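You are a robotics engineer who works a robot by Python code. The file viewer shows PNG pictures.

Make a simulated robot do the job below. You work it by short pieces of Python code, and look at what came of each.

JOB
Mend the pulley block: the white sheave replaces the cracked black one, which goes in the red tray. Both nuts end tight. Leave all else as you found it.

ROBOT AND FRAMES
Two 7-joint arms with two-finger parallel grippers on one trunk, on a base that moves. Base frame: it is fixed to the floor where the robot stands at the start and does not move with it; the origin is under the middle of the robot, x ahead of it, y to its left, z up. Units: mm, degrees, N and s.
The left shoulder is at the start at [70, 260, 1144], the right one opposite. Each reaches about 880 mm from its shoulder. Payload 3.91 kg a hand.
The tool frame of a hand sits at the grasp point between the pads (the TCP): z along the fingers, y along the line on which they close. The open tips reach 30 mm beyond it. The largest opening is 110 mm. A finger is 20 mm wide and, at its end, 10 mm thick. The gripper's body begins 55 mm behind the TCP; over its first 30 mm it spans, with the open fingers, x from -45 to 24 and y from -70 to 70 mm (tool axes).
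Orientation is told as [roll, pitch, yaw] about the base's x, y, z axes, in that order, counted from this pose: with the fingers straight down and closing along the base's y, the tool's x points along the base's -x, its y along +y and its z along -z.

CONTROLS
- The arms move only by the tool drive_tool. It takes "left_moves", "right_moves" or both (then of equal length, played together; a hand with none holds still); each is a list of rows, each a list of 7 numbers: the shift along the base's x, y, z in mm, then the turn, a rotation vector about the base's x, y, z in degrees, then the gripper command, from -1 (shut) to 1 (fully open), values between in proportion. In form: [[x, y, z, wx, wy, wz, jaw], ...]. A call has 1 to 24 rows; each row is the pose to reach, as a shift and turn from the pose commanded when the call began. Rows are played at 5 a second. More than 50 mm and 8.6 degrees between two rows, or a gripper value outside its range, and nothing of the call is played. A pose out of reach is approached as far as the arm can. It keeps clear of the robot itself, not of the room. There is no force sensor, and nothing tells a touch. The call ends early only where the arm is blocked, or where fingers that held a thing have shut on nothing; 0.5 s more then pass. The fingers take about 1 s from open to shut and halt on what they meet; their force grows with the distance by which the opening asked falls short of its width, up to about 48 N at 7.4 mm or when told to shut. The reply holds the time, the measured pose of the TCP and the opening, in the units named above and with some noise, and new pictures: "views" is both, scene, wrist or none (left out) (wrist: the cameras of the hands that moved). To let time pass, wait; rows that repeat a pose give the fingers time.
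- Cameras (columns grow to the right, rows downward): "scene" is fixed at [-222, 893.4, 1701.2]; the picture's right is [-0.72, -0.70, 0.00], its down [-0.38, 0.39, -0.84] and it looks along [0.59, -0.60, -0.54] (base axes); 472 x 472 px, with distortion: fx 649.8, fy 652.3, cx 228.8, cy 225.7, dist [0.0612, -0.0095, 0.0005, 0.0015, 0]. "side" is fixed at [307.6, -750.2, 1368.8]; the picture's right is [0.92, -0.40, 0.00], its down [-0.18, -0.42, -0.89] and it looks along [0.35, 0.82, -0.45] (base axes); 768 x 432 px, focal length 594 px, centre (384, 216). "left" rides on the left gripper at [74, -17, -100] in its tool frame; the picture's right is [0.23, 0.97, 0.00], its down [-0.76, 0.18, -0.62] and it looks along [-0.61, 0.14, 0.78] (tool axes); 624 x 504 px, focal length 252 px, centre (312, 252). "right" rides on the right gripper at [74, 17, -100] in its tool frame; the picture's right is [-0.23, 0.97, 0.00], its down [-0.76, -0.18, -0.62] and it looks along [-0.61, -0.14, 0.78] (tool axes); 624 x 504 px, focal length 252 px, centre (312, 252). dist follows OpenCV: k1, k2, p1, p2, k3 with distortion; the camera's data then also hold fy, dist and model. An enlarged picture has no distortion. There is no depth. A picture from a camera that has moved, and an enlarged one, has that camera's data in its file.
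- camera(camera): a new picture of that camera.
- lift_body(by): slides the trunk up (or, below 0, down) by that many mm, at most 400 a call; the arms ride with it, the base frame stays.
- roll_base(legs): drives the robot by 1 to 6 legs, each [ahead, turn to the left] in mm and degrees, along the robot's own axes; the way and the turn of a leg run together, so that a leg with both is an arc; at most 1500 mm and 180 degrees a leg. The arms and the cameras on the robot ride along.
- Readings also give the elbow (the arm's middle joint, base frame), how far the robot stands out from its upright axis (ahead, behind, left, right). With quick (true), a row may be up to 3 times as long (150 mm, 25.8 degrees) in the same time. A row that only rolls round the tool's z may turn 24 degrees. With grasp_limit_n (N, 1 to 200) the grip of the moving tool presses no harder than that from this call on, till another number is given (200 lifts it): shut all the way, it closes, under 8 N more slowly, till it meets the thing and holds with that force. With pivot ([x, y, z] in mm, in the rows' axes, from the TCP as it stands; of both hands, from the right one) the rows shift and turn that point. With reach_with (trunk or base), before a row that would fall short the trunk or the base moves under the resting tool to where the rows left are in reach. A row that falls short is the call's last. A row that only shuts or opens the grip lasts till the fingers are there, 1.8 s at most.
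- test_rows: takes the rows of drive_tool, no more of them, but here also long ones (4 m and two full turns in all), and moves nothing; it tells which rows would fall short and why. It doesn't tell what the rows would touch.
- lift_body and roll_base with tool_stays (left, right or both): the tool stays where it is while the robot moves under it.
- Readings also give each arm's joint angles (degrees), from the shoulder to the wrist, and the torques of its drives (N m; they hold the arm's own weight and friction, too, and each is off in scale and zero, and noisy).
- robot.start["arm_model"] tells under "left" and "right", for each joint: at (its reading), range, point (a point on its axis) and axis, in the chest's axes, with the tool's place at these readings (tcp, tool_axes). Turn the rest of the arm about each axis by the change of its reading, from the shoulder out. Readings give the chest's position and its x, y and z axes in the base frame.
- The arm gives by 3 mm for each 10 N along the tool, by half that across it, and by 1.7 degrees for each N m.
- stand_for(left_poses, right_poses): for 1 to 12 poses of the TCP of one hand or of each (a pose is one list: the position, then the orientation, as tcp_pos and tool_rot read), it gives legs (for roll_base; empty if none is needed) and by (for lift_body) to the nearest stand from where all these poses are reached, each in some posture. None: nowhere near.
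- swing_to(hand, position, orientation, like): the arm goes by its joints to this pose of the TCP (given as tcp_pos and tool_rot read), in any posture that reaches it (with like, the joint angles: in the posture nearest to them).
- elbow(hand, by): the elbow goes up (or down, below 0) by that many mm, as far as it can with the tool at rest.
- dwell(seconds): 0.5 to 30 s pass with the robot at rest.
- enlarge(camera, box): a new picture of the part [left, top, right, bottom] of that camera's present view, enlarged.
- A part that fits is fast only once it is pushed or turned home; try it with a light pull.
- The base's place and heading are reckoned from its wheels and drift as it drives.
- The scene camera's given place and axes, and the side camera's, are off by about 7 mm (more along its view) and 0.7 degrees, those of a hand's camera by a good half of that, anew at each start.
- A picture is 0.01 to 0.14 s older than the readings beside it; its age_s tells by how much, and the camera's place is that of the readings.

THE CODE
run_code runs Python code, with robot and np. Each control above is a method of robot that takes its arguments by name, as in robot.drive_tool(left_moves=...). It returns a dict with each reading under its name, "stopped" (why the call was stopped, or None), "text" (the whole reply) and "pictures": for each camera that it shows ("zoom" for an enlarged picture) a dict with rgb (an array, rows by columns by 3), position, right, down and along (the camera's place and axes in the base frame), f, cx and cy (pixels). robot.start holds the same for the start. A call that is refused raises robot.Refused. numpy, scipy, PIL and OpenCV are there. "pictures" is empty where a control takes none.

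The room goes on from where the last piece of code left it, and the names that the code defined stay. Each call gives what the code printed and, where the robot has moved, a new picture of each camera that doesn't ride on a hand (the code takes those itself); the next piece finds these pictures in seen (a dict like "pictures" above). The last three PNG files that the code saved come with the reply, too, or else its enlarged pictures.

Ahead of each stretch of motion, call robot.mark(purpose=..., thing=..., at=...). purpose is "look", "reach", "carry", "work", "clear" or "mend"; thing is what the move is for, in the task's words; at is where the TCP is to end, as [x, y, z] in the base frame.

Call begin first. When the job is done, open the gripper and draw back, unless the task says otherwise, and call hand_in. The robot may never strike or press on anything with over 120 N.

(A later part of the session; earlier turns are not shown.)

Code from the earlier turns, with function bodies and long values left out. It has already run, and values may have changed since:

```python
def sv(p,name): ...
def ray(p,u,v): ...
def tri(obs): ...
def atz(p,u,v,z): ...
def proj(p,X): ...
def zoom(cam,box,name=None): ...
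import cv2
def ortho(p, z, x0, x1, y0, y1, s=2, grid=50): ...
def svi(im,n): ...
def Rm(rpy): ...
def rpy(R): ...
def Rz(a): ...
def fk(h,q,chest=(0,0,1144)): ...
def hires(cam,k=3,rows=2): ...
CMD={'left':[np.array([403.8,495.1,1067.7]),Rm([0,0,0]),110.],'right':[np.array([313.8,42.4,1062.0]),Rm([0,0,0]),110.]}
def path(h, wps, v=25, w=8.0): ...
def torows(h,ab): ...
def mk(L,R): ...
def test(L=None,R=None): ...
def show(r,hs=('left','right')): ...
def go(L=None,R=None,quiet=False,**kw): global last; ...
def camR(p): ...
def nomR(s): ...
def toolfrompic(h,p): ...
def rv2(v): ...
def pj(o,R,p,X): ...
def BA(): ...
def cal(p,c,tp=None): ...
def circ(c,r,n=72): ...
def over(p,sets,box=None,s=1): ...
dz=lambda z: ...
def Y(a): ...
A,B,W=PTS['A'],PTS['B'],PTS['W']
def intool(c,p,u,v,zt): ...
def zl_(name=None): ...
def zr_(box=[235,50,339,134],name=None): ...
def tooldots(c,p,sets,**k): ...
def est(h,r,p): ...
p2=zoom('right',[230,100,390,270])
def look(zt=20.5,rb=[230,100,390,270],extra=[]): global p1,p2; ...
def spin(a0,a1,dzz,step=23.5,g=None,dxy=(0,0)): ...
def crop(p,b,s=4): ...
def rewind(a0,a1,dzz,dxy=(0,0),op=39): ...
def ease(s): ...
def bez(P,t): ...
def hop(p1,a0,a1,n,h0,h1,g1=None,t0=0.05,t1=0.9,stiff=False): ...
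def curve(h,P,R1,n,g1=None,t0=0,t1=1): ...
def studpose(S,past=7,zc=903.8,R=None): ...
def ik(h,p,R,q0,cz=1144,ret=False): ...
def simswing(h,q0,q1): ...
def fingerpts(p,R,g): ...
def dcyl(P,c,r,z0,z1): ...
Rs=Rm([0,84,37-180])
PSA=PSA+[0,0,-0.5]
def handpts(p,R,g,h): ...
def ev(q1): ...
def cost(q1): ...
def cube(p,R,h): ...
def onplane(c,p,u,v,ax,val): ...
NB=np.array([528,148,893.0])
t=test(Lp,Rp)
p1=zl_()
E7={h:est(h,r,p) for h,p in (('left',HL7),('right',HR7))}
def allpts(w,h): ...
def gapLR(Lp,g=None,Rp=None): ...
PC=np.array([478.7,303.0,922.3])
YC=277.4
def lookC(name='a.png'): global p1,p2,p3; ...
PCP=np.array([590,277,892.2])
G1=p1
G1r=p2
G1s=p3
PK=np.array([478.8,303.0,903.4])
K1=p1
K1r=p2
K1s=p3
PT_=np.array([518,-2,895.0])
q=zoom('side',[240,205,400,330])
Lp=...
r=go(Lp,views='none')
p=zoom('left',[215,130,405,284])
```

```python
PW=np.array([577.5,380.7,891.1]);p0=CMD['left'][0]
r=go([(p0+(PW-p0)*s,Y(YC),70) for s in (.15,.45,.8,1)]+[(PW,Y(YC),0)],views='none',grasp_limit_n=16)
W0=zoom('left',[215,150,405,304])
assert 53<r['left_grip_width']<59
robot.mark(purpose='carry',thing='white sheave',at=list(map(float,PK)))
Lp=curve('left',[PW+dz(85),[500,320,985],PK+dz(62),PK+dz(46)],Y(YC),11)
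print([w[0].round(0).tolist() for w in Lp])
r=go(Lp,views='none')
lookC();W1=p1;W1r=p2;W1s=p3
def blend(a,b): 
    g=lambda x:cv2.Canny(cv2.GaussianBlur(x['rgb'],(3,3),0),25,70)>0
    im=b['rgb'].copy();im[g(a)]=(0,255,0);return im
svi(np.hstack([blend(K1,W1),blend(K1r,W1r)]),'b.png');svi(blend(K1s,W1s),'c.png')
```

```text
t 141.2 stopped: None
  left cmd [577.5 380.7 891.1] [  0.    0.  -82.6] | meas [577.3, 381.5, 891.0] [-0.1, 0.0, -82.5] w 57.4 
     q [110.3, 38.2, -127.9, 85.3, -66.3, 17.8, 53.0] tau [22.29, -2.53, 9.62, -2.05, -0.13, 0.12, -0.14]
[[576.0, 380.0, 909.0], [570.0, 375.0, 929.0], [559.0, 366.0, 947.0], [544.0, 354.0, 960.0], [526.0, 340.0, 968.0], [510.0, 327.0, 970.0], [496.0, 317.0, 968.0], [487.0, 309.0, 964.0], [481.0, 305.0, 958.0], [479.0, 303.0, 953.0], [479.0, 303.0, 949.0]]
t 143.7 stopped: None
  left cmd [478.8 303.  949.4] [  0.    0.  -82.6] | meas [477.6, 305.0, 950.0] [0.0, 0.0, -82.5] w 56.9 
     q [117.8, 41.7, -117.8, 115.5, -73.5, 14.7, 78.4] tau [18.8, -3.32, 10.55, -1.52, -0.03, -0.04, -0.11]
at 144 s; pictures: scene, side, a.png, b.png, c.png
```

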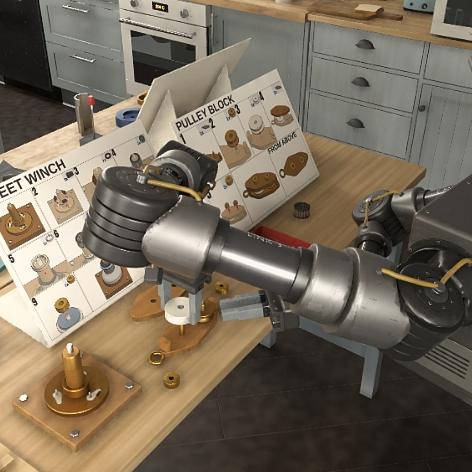

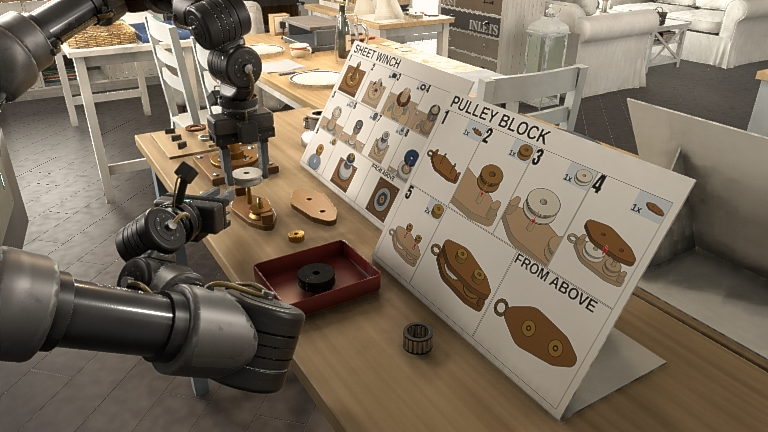

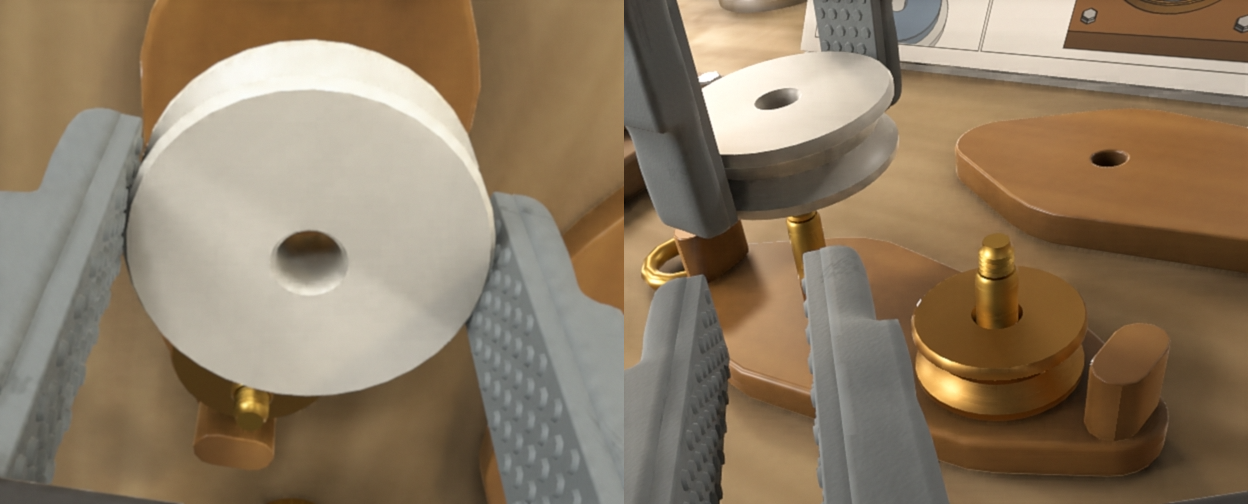

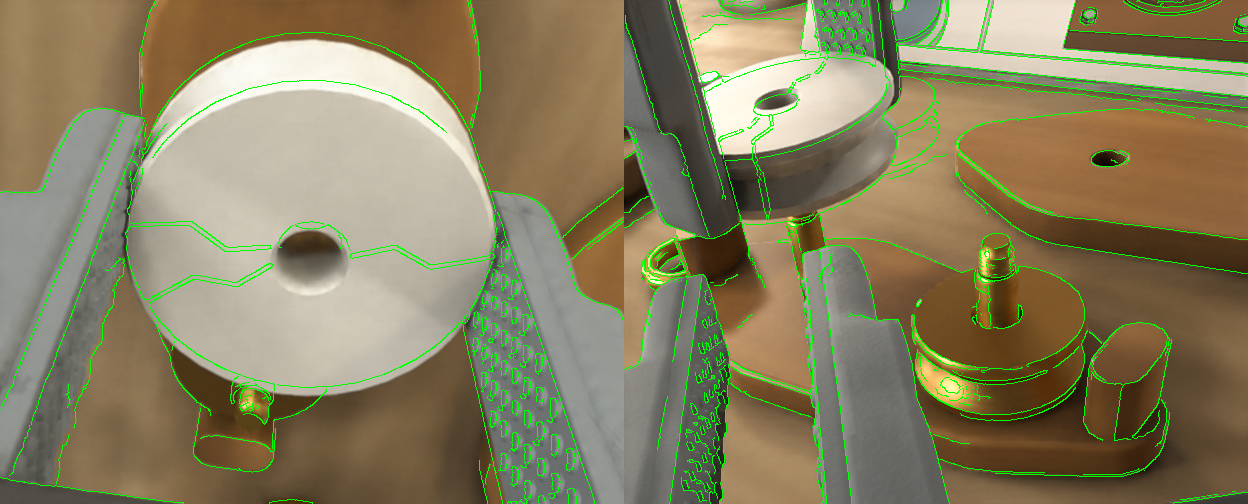

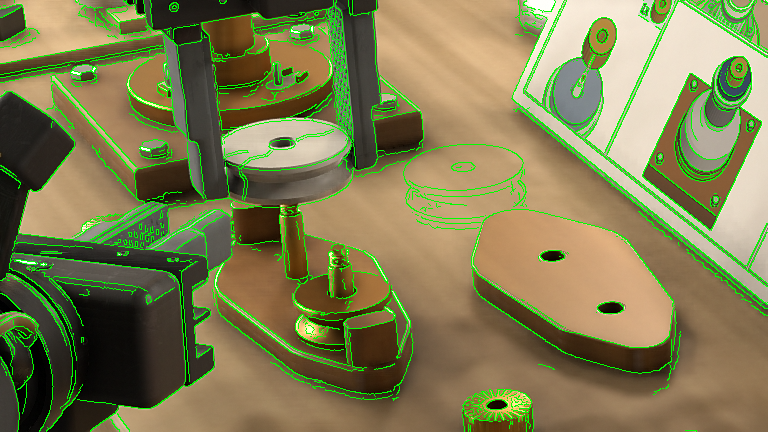

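```python
PK2=PK+[0.3,0.3,-0.8]
robot.mark(purpose='carry',thing='white sheave',at=list(map(float,PK2)))
r=go([(PK2+dz(z),Y(YC),0) for z in (43,39.5,36,32.5,29,25,20,14,8,3,0)],views='none')
lookC()
```

```text
t 146.2 stopped: None
  left cmd [479.1 303.3 902.6] [  0.    0.  -82.6] | meas [478.4, 304.0, 903.1] [0.0, 0.0, -82.5] w 56.9 
     q [112.2, 41.5, -120.0, 115.0, -69.8, 8.9, 78.2] tau [19.81, -2.56, 10.03, -0.68, -0.07, 0.12, -0.08]
at 146 s; pictures: scene, side, a.png, c.png
```

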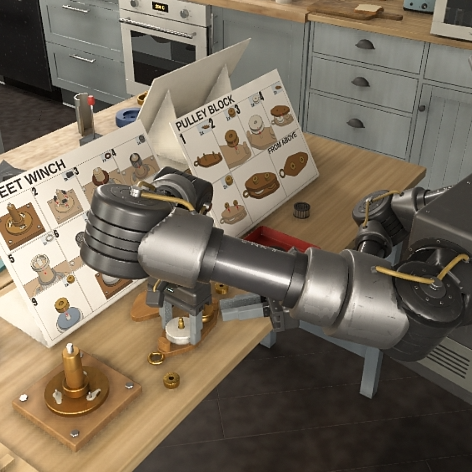

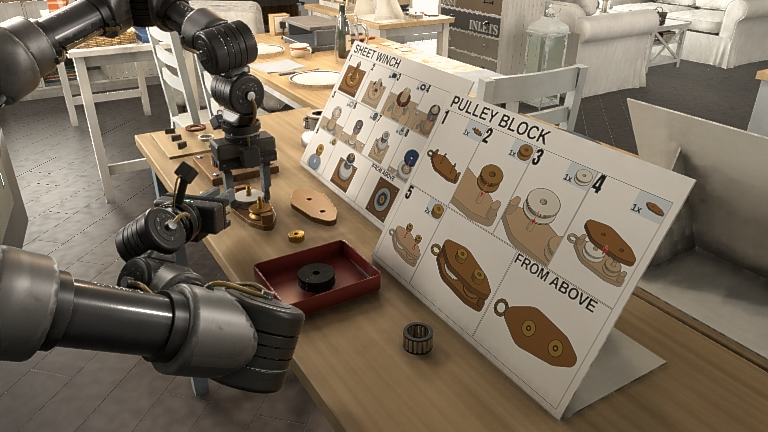

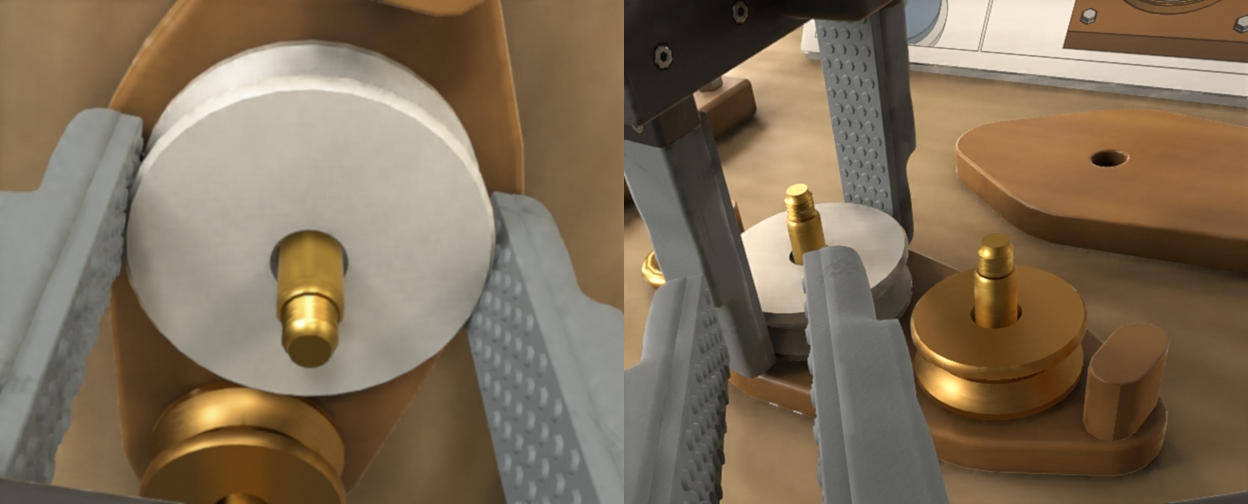

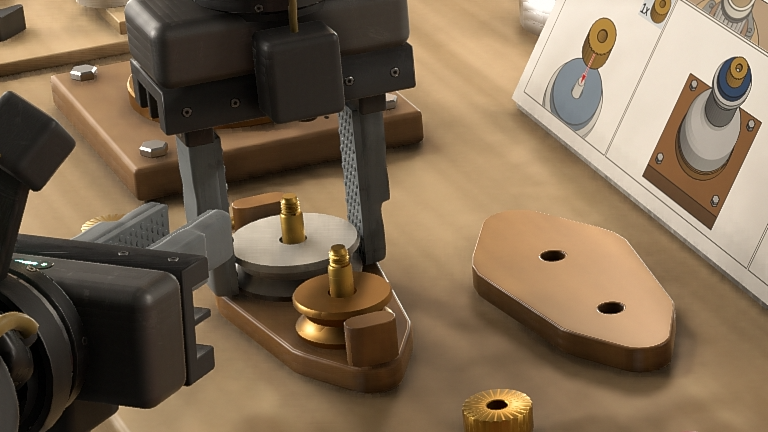

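```python
robot.mark(purpose='reach',thing='top cheek',at=list(map(float,PCP)))
Lp=[(PK2,Y(YC),68)]+[(a,b,68+18*np.clip((i-2)/5,0,1)) for i,(a,b,c) in enumerate(hop(PCP+[0.5,-0.3,0],YC,YC,13,80,85,stiff=True))]
cl=[round(dcyl(fingerpts(*w),A,5,860,911)) for w in Lp];print([w[0].round(0).tolist() for w in Lp],cl);assert min(cl)>10
r=go(Lp,views='none')
lookC();G3=p1
svi(np.hstack([blend(G1,G3),p2['rgb']]),'a.png')
```

```text
[[479.0, 303.0, 903.0], [479.0, 303.0, 913.0], [480.0, 303.0, 927.0], [484.0, 302.0, 940.0], [493.0, 300.0, 952.0], [507.0, 297.0, 960.0], [525.0, 292.0, 964.0], [545.0, 288.0, 963.0], [563.0, 283.0, 957.0], [577.0, 280.0, 946.0], [585.0, 278.0, 932.0], [589.0, 277.0, 918.0], [590.0, 277.0, 904.0], [590.0, 277.0, 892.0]] [29, 28, 27, 24, 21, 20, 23, 26, 34, 44, 50, 50, 51, 51]
t 149.9 stopped: None
  left cmd [590.5 276.7 892.2] [  0.    0.  -82.6] | meas [589.8, 277.2, 893.4] [0.0, 0.1, -82.5] w 86.2 
     q [107.9, 27.5, -122.8, 85.5, -67.0, 17.6, 64.4] tau [24.08, -0.94, 9.75, -1.86, 0.0, -0.04, -0.14]
at 150 s; pictures: scene, side, c.png, a.png
```

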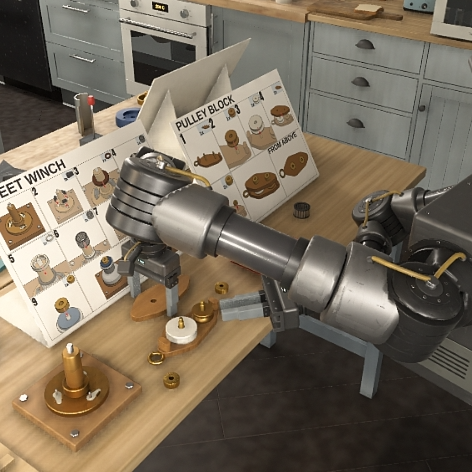

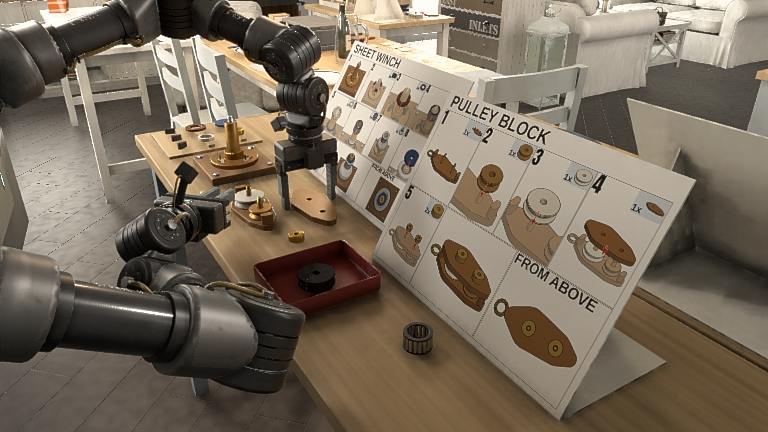

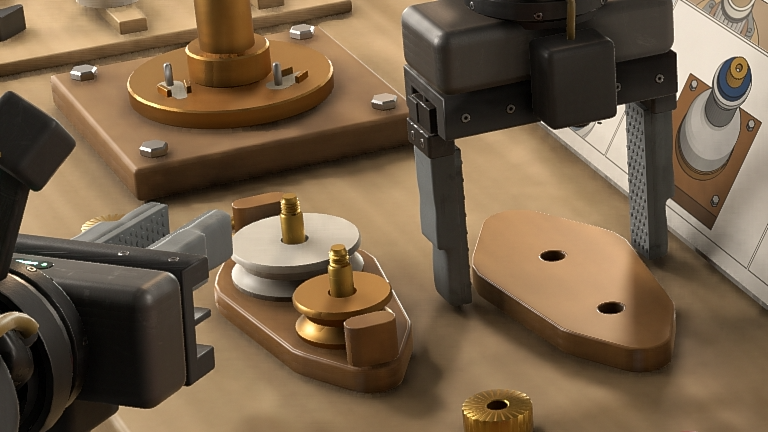

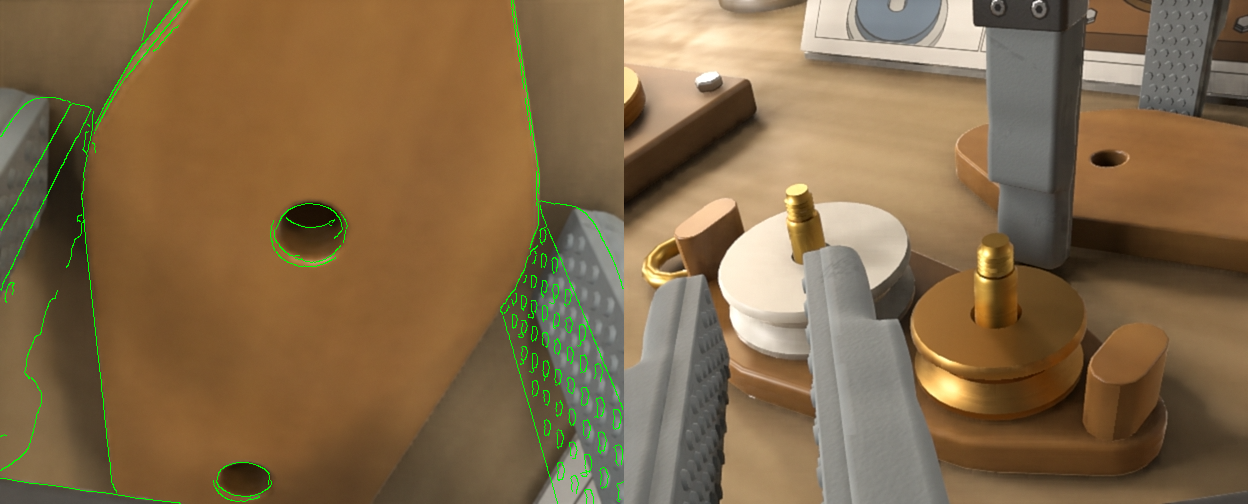

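```python
r=go([(CMD['left'][0],Y(YC),0)],views='none',grasp_limit_n=30)
assert 70<r['left_grip_width']<75
robot.mark(purpose='carry',thing='top cheek',at=list(map(float,PC)))
Lp=curve('left',[PCP+dz(85),[505,297,988],PC+dz(46),PC+dz(30)],Y(YC),11)
print([w[0].round(0).tolist() for w in Lp])
r=go(Lp,views='none')
lookC();G4=p1;G4r=p2;G4s=p3
svi(np.hstack([blend(G1,G4),blend(G1r,G4r)]),'b.png');svi(blend(G1s,G4s),'c.png')
def shift(a,b,c,hw=(30,18),sr=10):
    g=lambda p:cv2.resize(cv2.cvtColor(p['rgb'],cv2.COLOR_RGB2GRAY),None,fx=5,fy=5,interpolation=cv2.INTER_CUBIC).astype(np.float32)
    u,v=c;T=g(a)[5*(v-hw[1]):5*(v+hw[1]),5*(u-hw[0]):5*(u+hw[0])];v0=max(0,v-hw[1]-sr)
    I=g(b)[5*v0:5*(v+hw[1]+sr),5*(u-hw[0]-sr):5*(u+hw[0]+sr)]
    _,m,_,l=cv2.minMaxLoc(cv2.matchTemplate(I,T,cv2.TM_CCOEFF_NORMED));return np.array([l[0]/5-sr,l[1]/5-(v-hw[1]-v0)]),round(m,2)
cRr=cal(G1r,'right',E7['right']);cSs=cal(G1s,'side')
def move3(ar,br,as_,bs,ur,us,hr=(30,18),hs=(18,10)):
    dr,m1=shift(ar,br,ur,hr);ds,m2=shift(as_,bs,us,hs)
    def t_(a,b):
        o1,d1=ray(cRr,*a);o2,d2=ray(cSs,*b);M1=np.eye(3)-np.outer(d1,d1);M2=np.eye(3)-np.outer(d2,d2);return np.linalg.solve(M1+M2,M1@o1+M2@o2)
    x0=t_(ur,us);return x0.round(1),(t_(ur+dr,us+ds)-x0).round(2),dr,ds,m1,m2
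print('hole A',move3(G1r,G4r,G1s,G4s,(159,116),(285,152)))
print('hole B',move3(G1r,G4r,G1s,G4s,(373,156),(333,202)))
print('pin B since',move3(K1r,W1r,K1s,W1s,(372,250),(339,254),(24,24),(14,14)))
print('in hand',shift(G1,G4,(309,234),(45,40)),shift(G1,G4,(243,478),(34,20),5))
```

```text
t 151.0 stopped: None
  left cmd [590.5 276.7 892.2] [  0.    0.  -82.6] | meas [589.4, 276.5, 894.7] [0.0, 0.0, -82.6] w 73.2 
     q [108.0, 27.5, -122.7, 85.5, -67.1, 17.6, 64.4] tau [23.64, -1.48, 9.19, -2.71, -0.19, 0.02, -0.18]
[[589.0, 277.0, 910.0], [582.0, 279.0, 930.0], [570.0, 282.0, 949.0], [553.0, 286.0, 962.0], [533.0, 290.0, 970.0], [514.0, 295.0, 973.0], [499.0, 298.0, 971.0], [488.0, 301.0, 966.0], [482.0, 302.0, 961.0], [479.0, 303.0, 956.0], [479.0, 303.0, 952.0]]
t 153.5 stopped: None
  left cmd [478.7 303.  952.3] [  0.    0.  -82.6] | meas [477.4, 303.3, 952.5] [0.0, 0.1, -82.6] w 73.2 
     q [120.9, 40.6, -122.3, 115.8, -70.2, 15.9, 78.8] tau [18.73, -2.71, 9.82, -2.28, 0.0, -0.01, -0.18]
hole A (array([479.2, 302. , 931.2]), array([-0.91,  1.34,  0.4 ]), array([-6.2, -1. ]), array([-2.8, -1.6]), 1.0, 0.98)
hole B (array([486.4, 239.8, 931.3]), array([-0.56,  1.5 ,  0.34]), array([-7.6, -2. ]), array([-2.2, -1.8]), 1.0, 0.99)
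pin B since (array([486.9, 240.6, 907.2]), array([-0.01, -0.07,  0.03]), array([0.2, 0. ]), array([0., 0.]), 0.99, 0.99)
in hand (array([ 0.4, -4. ]), 0.8) (array([ 2.2, -3.4]), 0.99)
at 154 s; pictures: scene, side, a.png, b.png, c.png
```

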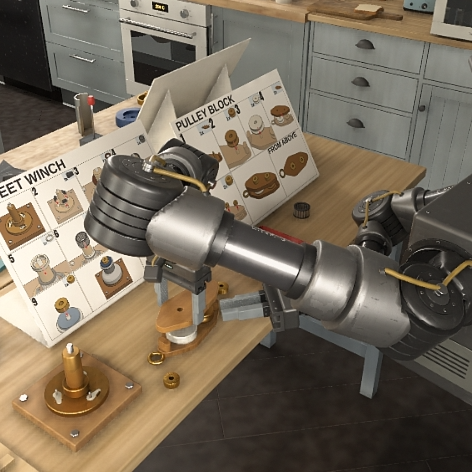

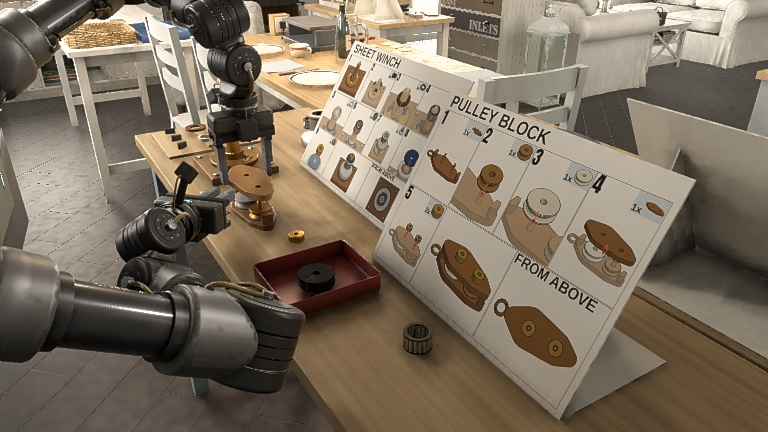

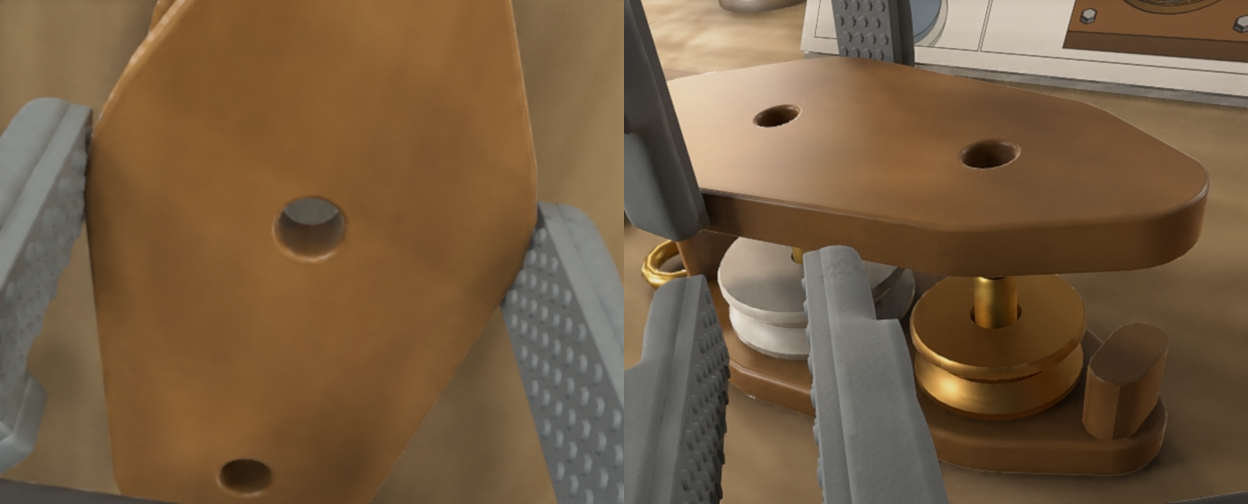

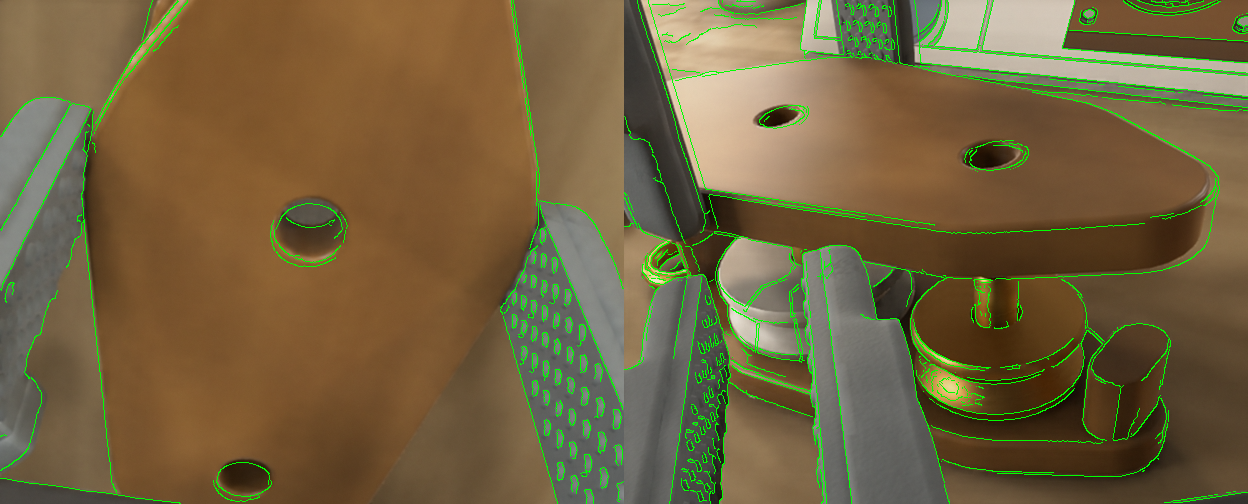

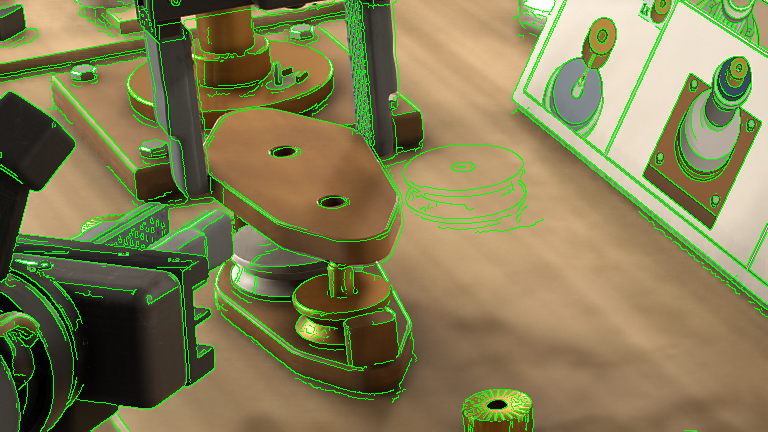

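```python
PC2=PC+[0.9,-0.9,0]
robot.mark(purpose='carry',thing='top cheek',at=list(map(float,PC2)))
r=go([(PC2+dz(z),Y(YC),0) for z in (27,24,21,18.5,16,13.5,11,8,5,2,0)],views='none')
lookC();G5=p1
```

```text
t 156.0 stopped: None
  left cmd [479.6 302.1 922.3] [  0.    0.  -82.6] | meas [479.5, 300.5, 928.8] [0.2, 0.0, -82.5] w 73.1 
     q [117.5, 40.5, -122.5, 115.3, -68.7, 12.7, 78.7] tau [13.14, -2.37, 5.42, -1.05, -0.13, -0.29, -0.17]
at 156 s; pictures: scene, side, a.png, c.png
```

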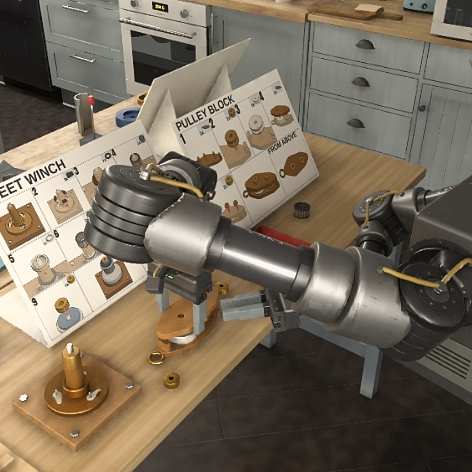

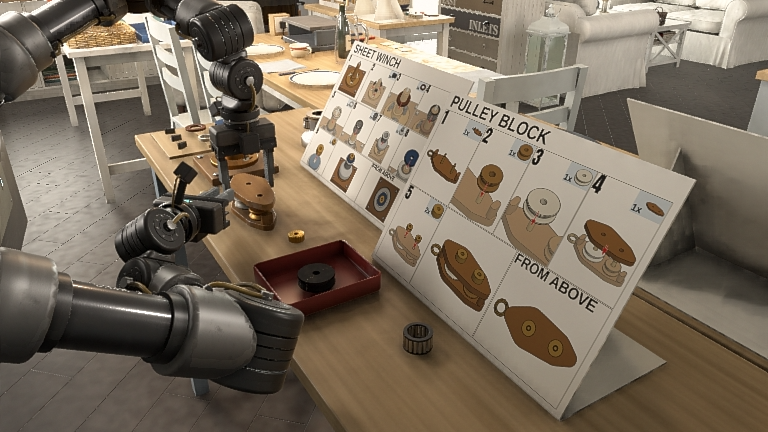

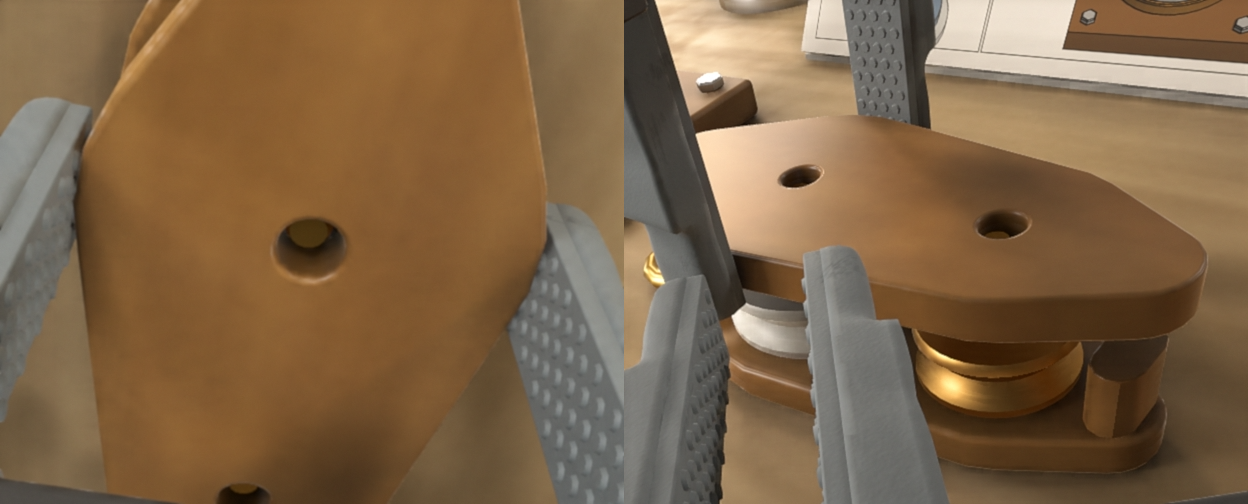

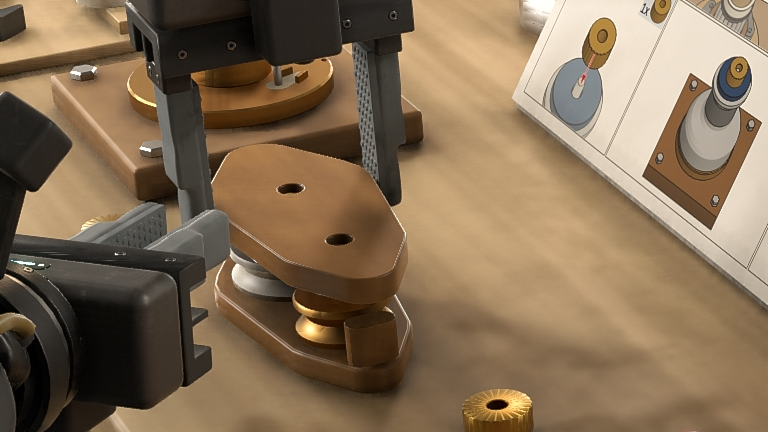

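```python
G5r=p2;G5s=p3
d0=shift(G4r,G5r,(84,82),(20,16));print('right cam shift',d0,shift(G4r,G5r,(500,440),(50,25)),shift(G4s,G5s,(360,365),(45,20)))
def t2(a,b):
    o1,d1=ray(cRr,*a);o2,d2=ray(cSs,*b);M1=np.eye(3)-np.outer(d1,d1);M2=np.eye(3)-np.outer(d2,d2);x=np.linalg.solve(M1+M2,M1@o1+M2@o2);return x.round(2)
print('hole A',t2(np.array([177,176.3])-d0[0],(290.5,188.3)),'hole B',t2(np.array([380,223.7])-d0[0],(339.5,239.5)))
print('pin A',t2((172.5,190),(289.5,197)),'pin B',t2((371,241),(338.5,248)))
za=zoom('left',[258,182,362,266]);zb=zoom('left',[240,255,344,339])
zr=zoom('right',[300,140,420,215]);zs_=zoom('side',[215,160,290,230])
svi(np.hstack([crop(za,[230,180,390,340],4),crop(zb,[215,200,375,360],4)]),'a.png');svi(np.hstack([zr['rgb'][:432],zs_['rgb']]),'b.png')
```

```text
right cam shift (array([ -3.4, -10. ]), -0.07) (array([ 0.2, -2.4]), 0.97) (array([0., 0.]), 0.99)
hole A [478.67 297.91 914.08] hole B [486.66 237.16 914.28]
pin A [479.04 302.68 909.63] pin B [486.95 240.87 909.74]
at 156 s; pictures: a.png, b.png
```

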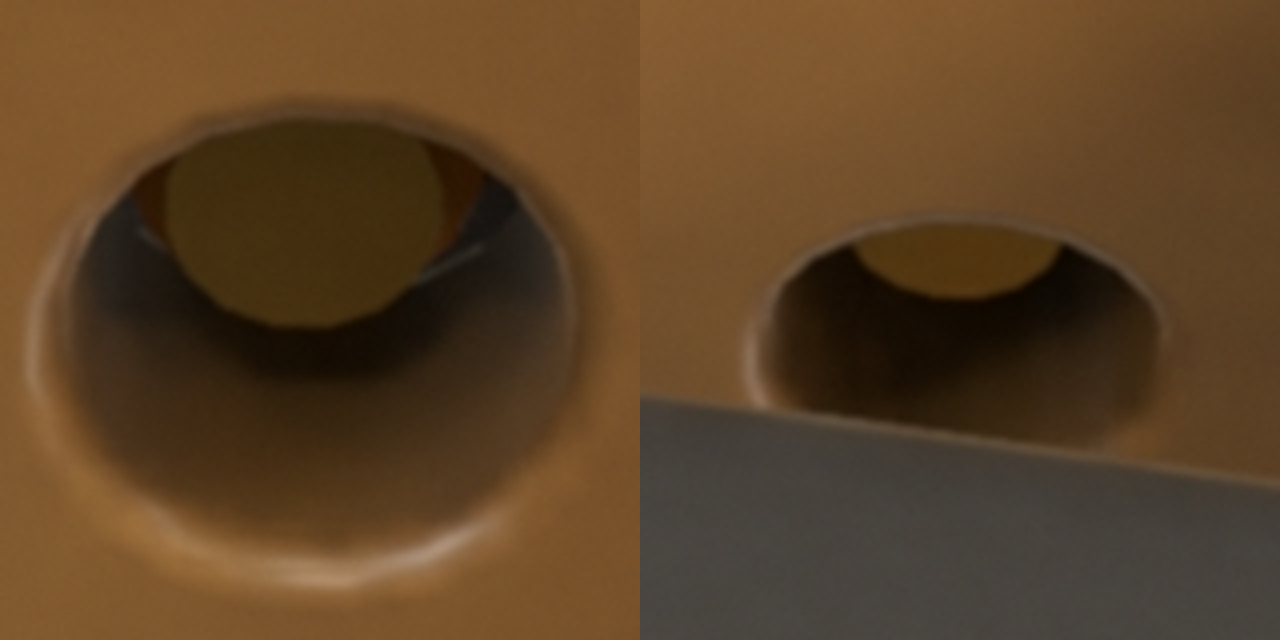

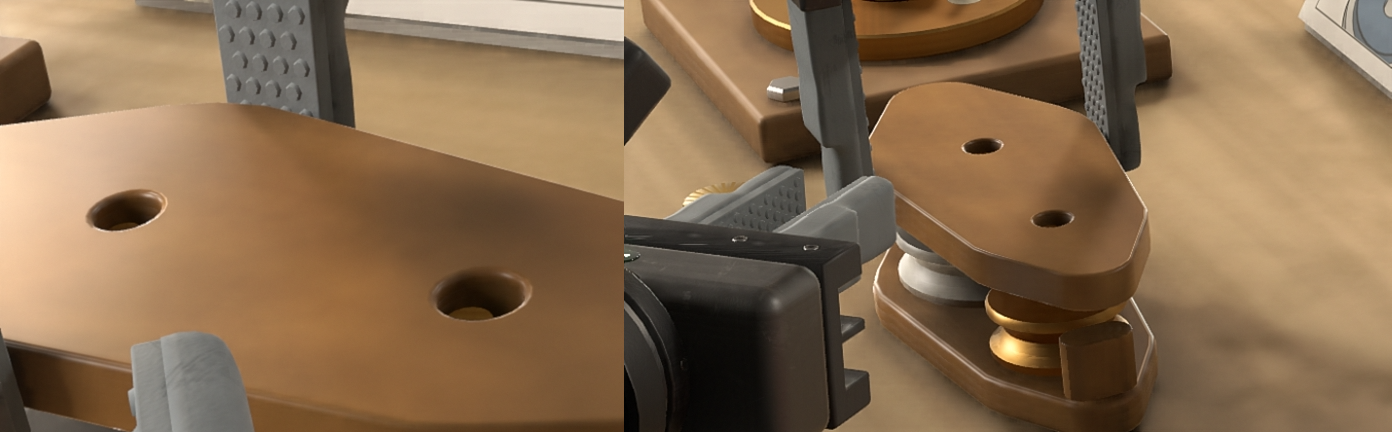

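```python
d0=np.array([0.2,-2.2])
hA=t2(np.array([177,176.3])-d0,(290.5,188.3));hB=t2(np.array([380,223.7])-d0,(339.5,239.5));print(hA,hB)
print(shift(G4r,G5r,(135,350),(25,18)),shift(G4r,G5r,(370,400),(60,22)),shift(G4r,G5r,(520,60),(70,40)))
for dp in (4.0,4.5,5.0):
    zt=14.5
    print(dp,'A hole-pin in tool',(intool('left',za,306.7,265.8,zt)-intool('left',za,306.2,233.8,zt+dp)).round(2),'B',(intool('left',zb,215+317/4,200+343/4,zt)-intool('left',zb,215+317/4,200+228/4,zt+dp)).round(2))
print(intool('left',za,306.7,265.8,14.5),intool('left',zb,215+317/4,200+343/4,14.5))
```

```text
[479.31 299.89 914.33] [487.29 238.69 914.42]
(array([ 2.4, -0.8]), 0.95) (array([ 1.6, -1.6]), 1.0) (array([1.8, 1. ]), 1.0)
4.0 A hole-pin in tool [-0.67  0.21 -4.  ] B [-0.06  0.28 -4.  ]
4.5 A hole-pin in tool [-0.37  0.15 -4.5 ] B [ 0.52  0.22 -4.5 ]
5.0 A hole-pin in tool [-0.06  0.08 -5.  ] B [ 1.09  0.15 -5.  ]
[ 0.82244281 -0.41277122 14.5       ] [-60.29430254  -0.43467379  14.5       ]
at 156 s; pictures: none, as the robot has not moved
```

```python
PC3=PC2+[-0.3,1.1,0]
robot.mark(purpose='mend',thing='top cheek',at=[float(PC3[0]),float(PC3[1]),917.])
r=go([(PC2+dz(3.5),Y(YC),0),(PC2+[0,0.2,6.3],Y(YC),0),(PC3+dz(6.3),Y(YC),0),(PC3+dz(5),Y(YC),0),(PC3+dz(2.5),Y(YC),0)],views='none')
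lookC();G6=p1;G6r=p2;G6s=p3
print(shift(G5s,G6s,(290,188),(18,10),14),shift(G5s,G6s,(339,239),(18,10),14))
za=zoom('left',[258,182,362,266]);zb=zoom('left',[240,255,344,339])
svi(np.hstack([crop(za,[230,180,390,340],4),crop(zb,[215,200,375,360],4)]),'b.png')
```

```text
t 157.4 stopped: None
  left cmd [479.3 303.2 924.8] [  0.    0.  -82.6] | meas [479.4, 303.0, 925.1] [0.0, 0.1, -82.6] w 72.7 
     q [117.0, 40.6, -122.6, 115.4, -68.7, 12.3, 78.6] tau [18.97, -2.53, 9.71, -2.08, -0.23, -0.07, -0.16]
(array([-0.4,  7.6]), 0.5) (array([-0.8,  7.4]), 0.63)
at 157 s; pictures: scene, side, a.png, c.png, b.png
```

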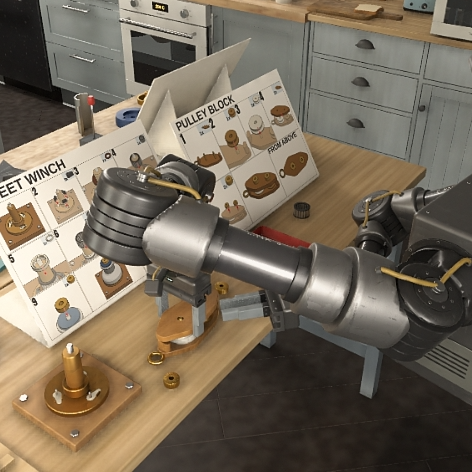

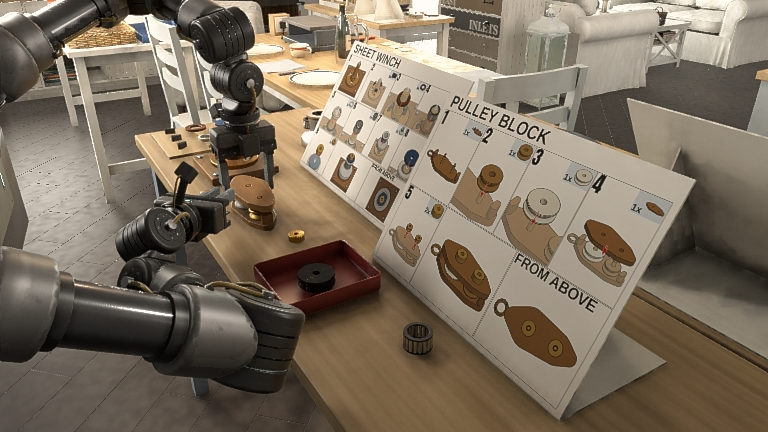

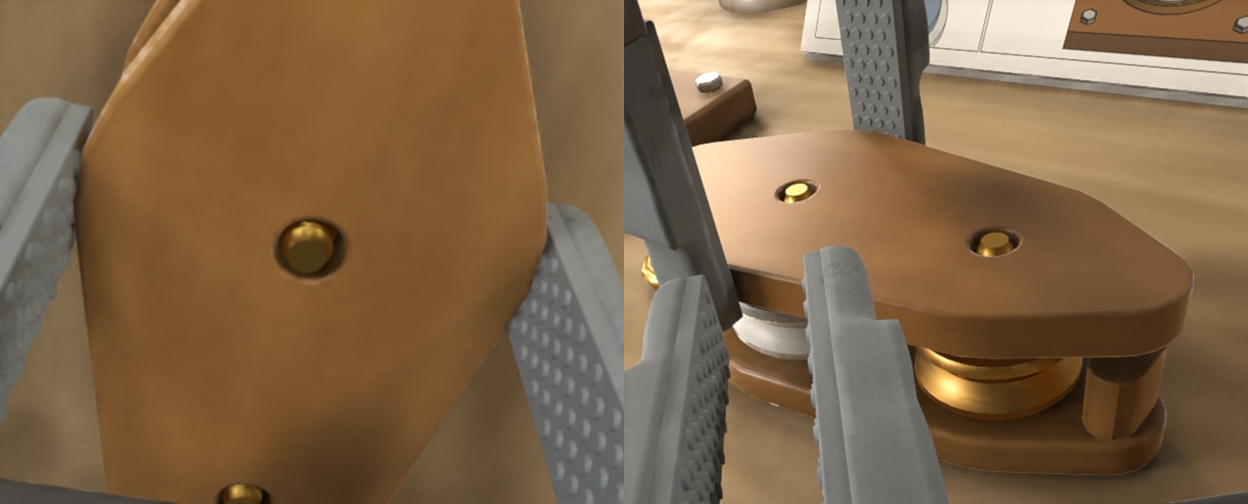

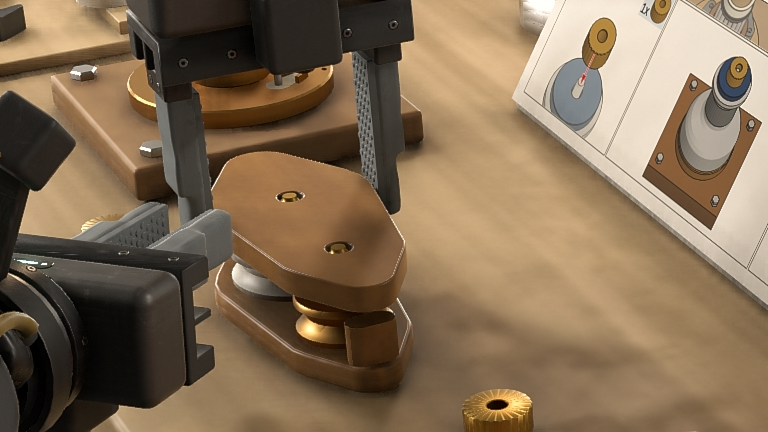

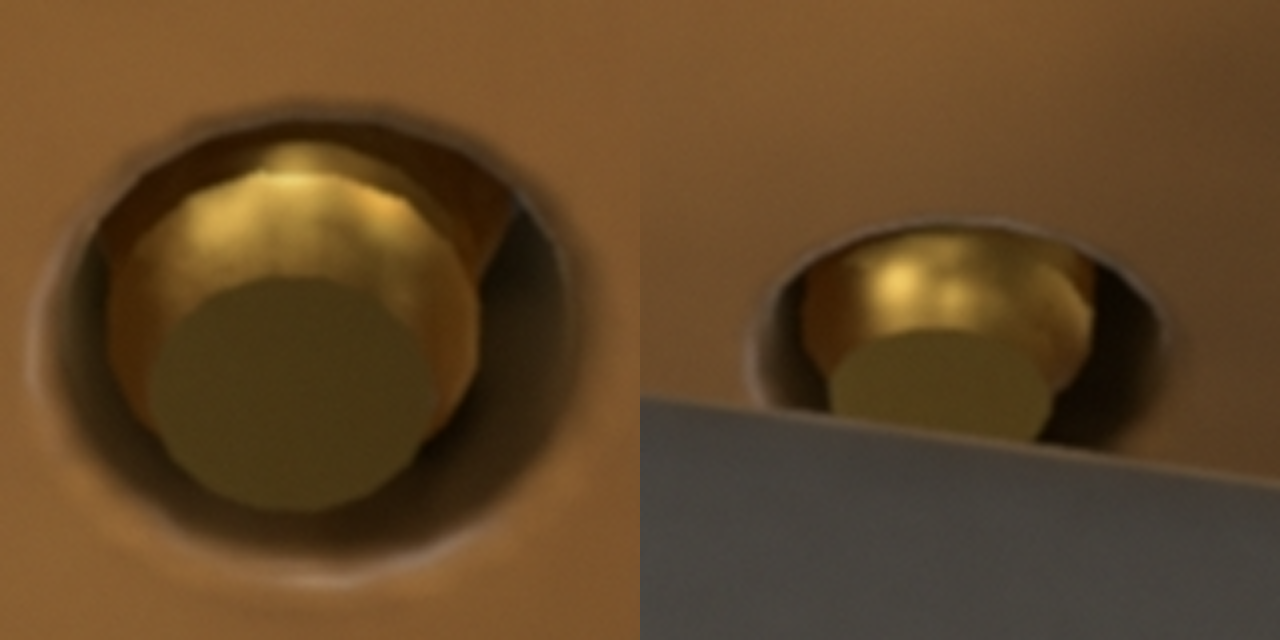

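```python
PC4=PC3+[-0.2,-0.2,-5.9]
robot.mark(purpose='carry',thing='top cheek',at=list(map(float,PC4)))
r=go([(PC4+dz(z),Y(YC),0) for z in (6.5,4,1.5,0)],views='none')
lookC()
```

```text
t 158.4 stopped: None
  left cmd [479.1 303.  916.4] [  0.    0.  -82.6] | meas [479.0, 303.2, 918.0] [0.1, 0.1, -82.6] w 72.7 
     q [116.9, 40.2, -124.2, 115.3, -67.0, 11.6, 78.7] tau [18.25, -2.34, 9.74, -1.22, -0.06, -0.16, -0.13]
at 158 s; pictures: scene, side, a.png, c.png
```

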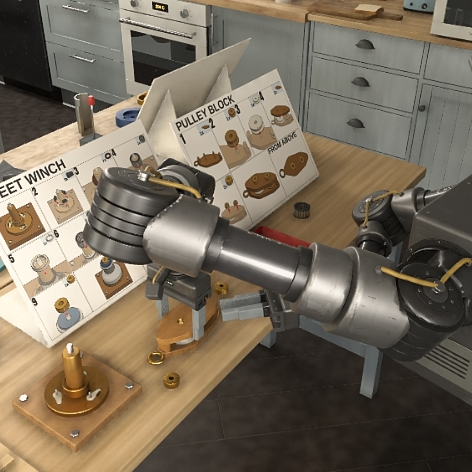

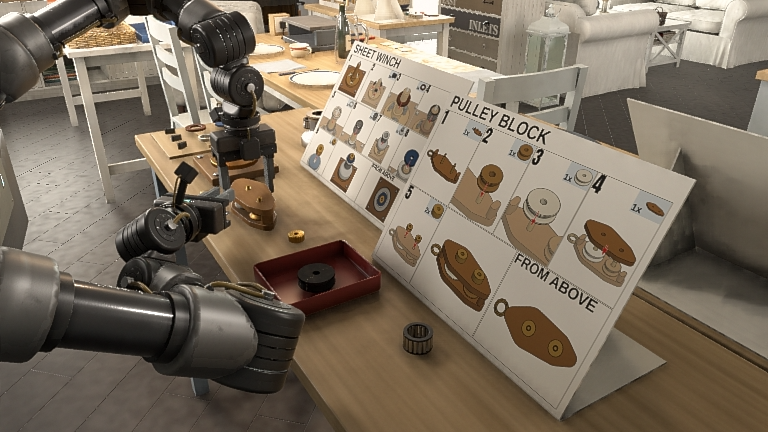

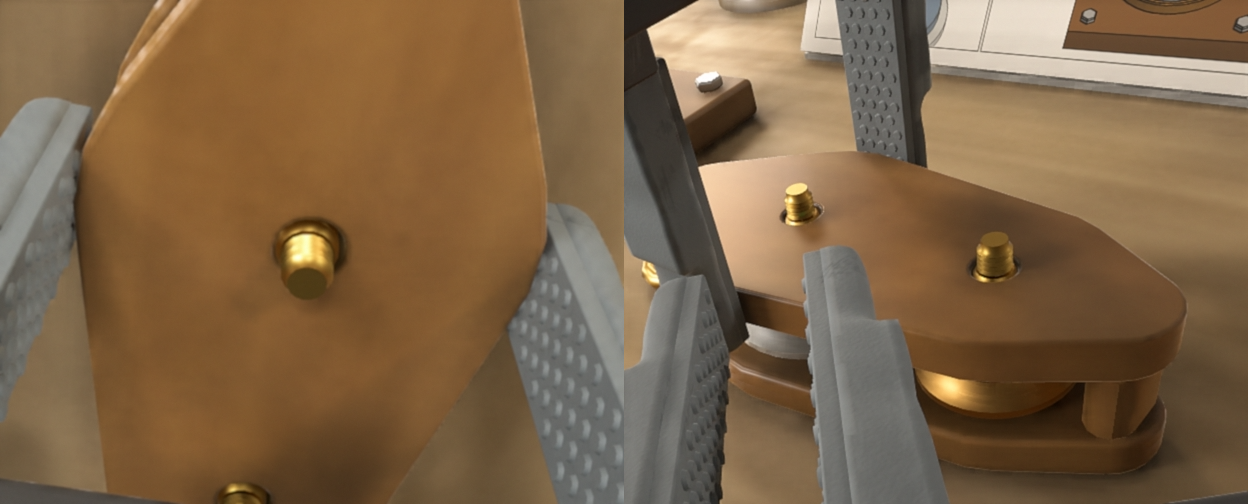

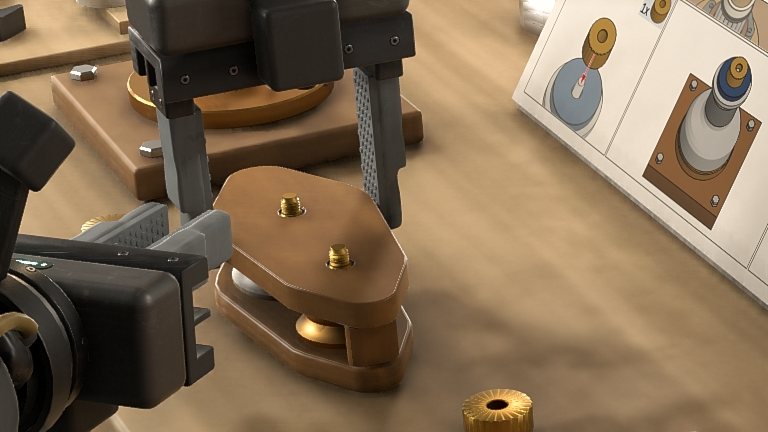

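```python
PSA2=PSA+[0.4,0.4,0.2]
NBg=NB+[0,0,-0.8]
Lp=[(PC4,Y(YC),84)]+[(a,b,84-42*np.clip((i-2)/6,0,1)) for i,(a,b,c) in enumerate(curve('left',[PC4+dz(60),PC4+[25,0,105],NBg+[5,0,110],NBg+dz(55),NBg+dz(16)],Y(305),13,t0=.2,t1=.9))]
Rp=[tuple(CMD['right'])]*6+[(a,b,18) for a,b,c in curve('right',[PSA2+[-26,-19.5,10],PSA2],Rs,8,t1=0.75)]
cl=[round(min(dcyl(fingerpts(*w),A,4,860,911),dcyl(fingerpts(*w),B,4,860,911))) for w in Lp]
print([(w[0].round(0).tolist(),round(w[2])) for w in Lp],cl,gapLR(Lp,None,Rp),[round(dcyl(fingerpts(*w),A,4,860,911),1) for w in Rp])
t=test(Lp,Rp);print(t);assert 'every' in t and min(cl)>10 and min(gapLR(Lp,None,Rp))>15
robot.mark(purpose='reach',thing='second nut',at=list(map(float,NBg)))
r=go(Lp,Rp,views='none')
p1=zl_();p=zoom('right',[268,185,372,269]);q=zoom('side',[205,160,345,255],'c.png')
svi(np.hstack([tooldots('left',p1,[circ([0,0,36.3],14,36),circ([0,0,36.3],4.5,16)]),p['rgb']]),'a.png')
```

```text
[([479.0, 303.0, 916.0], 84), ([480.0, 303.0, 930.0], 84), ([482.0, 301.0, 947.0], 84), ([486.0, 296.0, 964.0], 84), ([493.0, 284.0, 978.0], 77), ([501.0, 265.0, 988.0], 70), ([509.0, 239.0, 991.0], 63), ([517.0, 212.0, 987.0], 56), ([522.0, 186.0, 977.0], 49), ([526.0, 167.0, 962.0], 42), ([528.0, 155.0, 946.0], 42), ([528.0, 150.0, 931.0], 42), ([528.0, 148.0, 918.0], 42), ([528.0, 148.0, 908.0], 42)] [38, 37, 36, 39, 46, 49, 50, 53, 64, 76, 83, 87, 86, 86] [21, 22, 24, 23, 24, 27, 32, 46, 51, 54, 64, 55, 42, 34] [np.float64(68.9), np.float64(68.9), np.float64(68.9), np.float64(68.9), np.float64(68.9), np.float64(68.9), np.float64(61.5), np.float64(51.3), np.float64(39.6), np.float64(27.8), np.float64(16.6), np.float64(7.5), np.float64(4.3), np.float64(4.4)]
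every row is in reach
t 162.0 stopped: None
  left cmd [528.  148.  908.2] [  0.   0. -55.] | meas [528.9, 148.3, 909.2] [0.0, 0.1, -55.3] w 43.4 
     q [108.8, 17.7, -115.3, 99.8, -68.1, 14.5, 115.6] tau [23.22, 0.33, 10.28, -1.52, -0.04, 0.1, -0.15]
  right cmd [460.2 288.2 915.3] [   0.   84. -143.] | meas [460.6, 288.2, 915.7] [-0.4, 83.8, -143.5] w 17.7 
     q [54.2, -19.4, -107.7, 83.1, 56.8, -56.6, -145.5] tau [16.13, -9.19, 7.44, 3.88, 0.85, 0.69, -0.11]
at 162 s; pictures: scene, side, c.png, a.png
```

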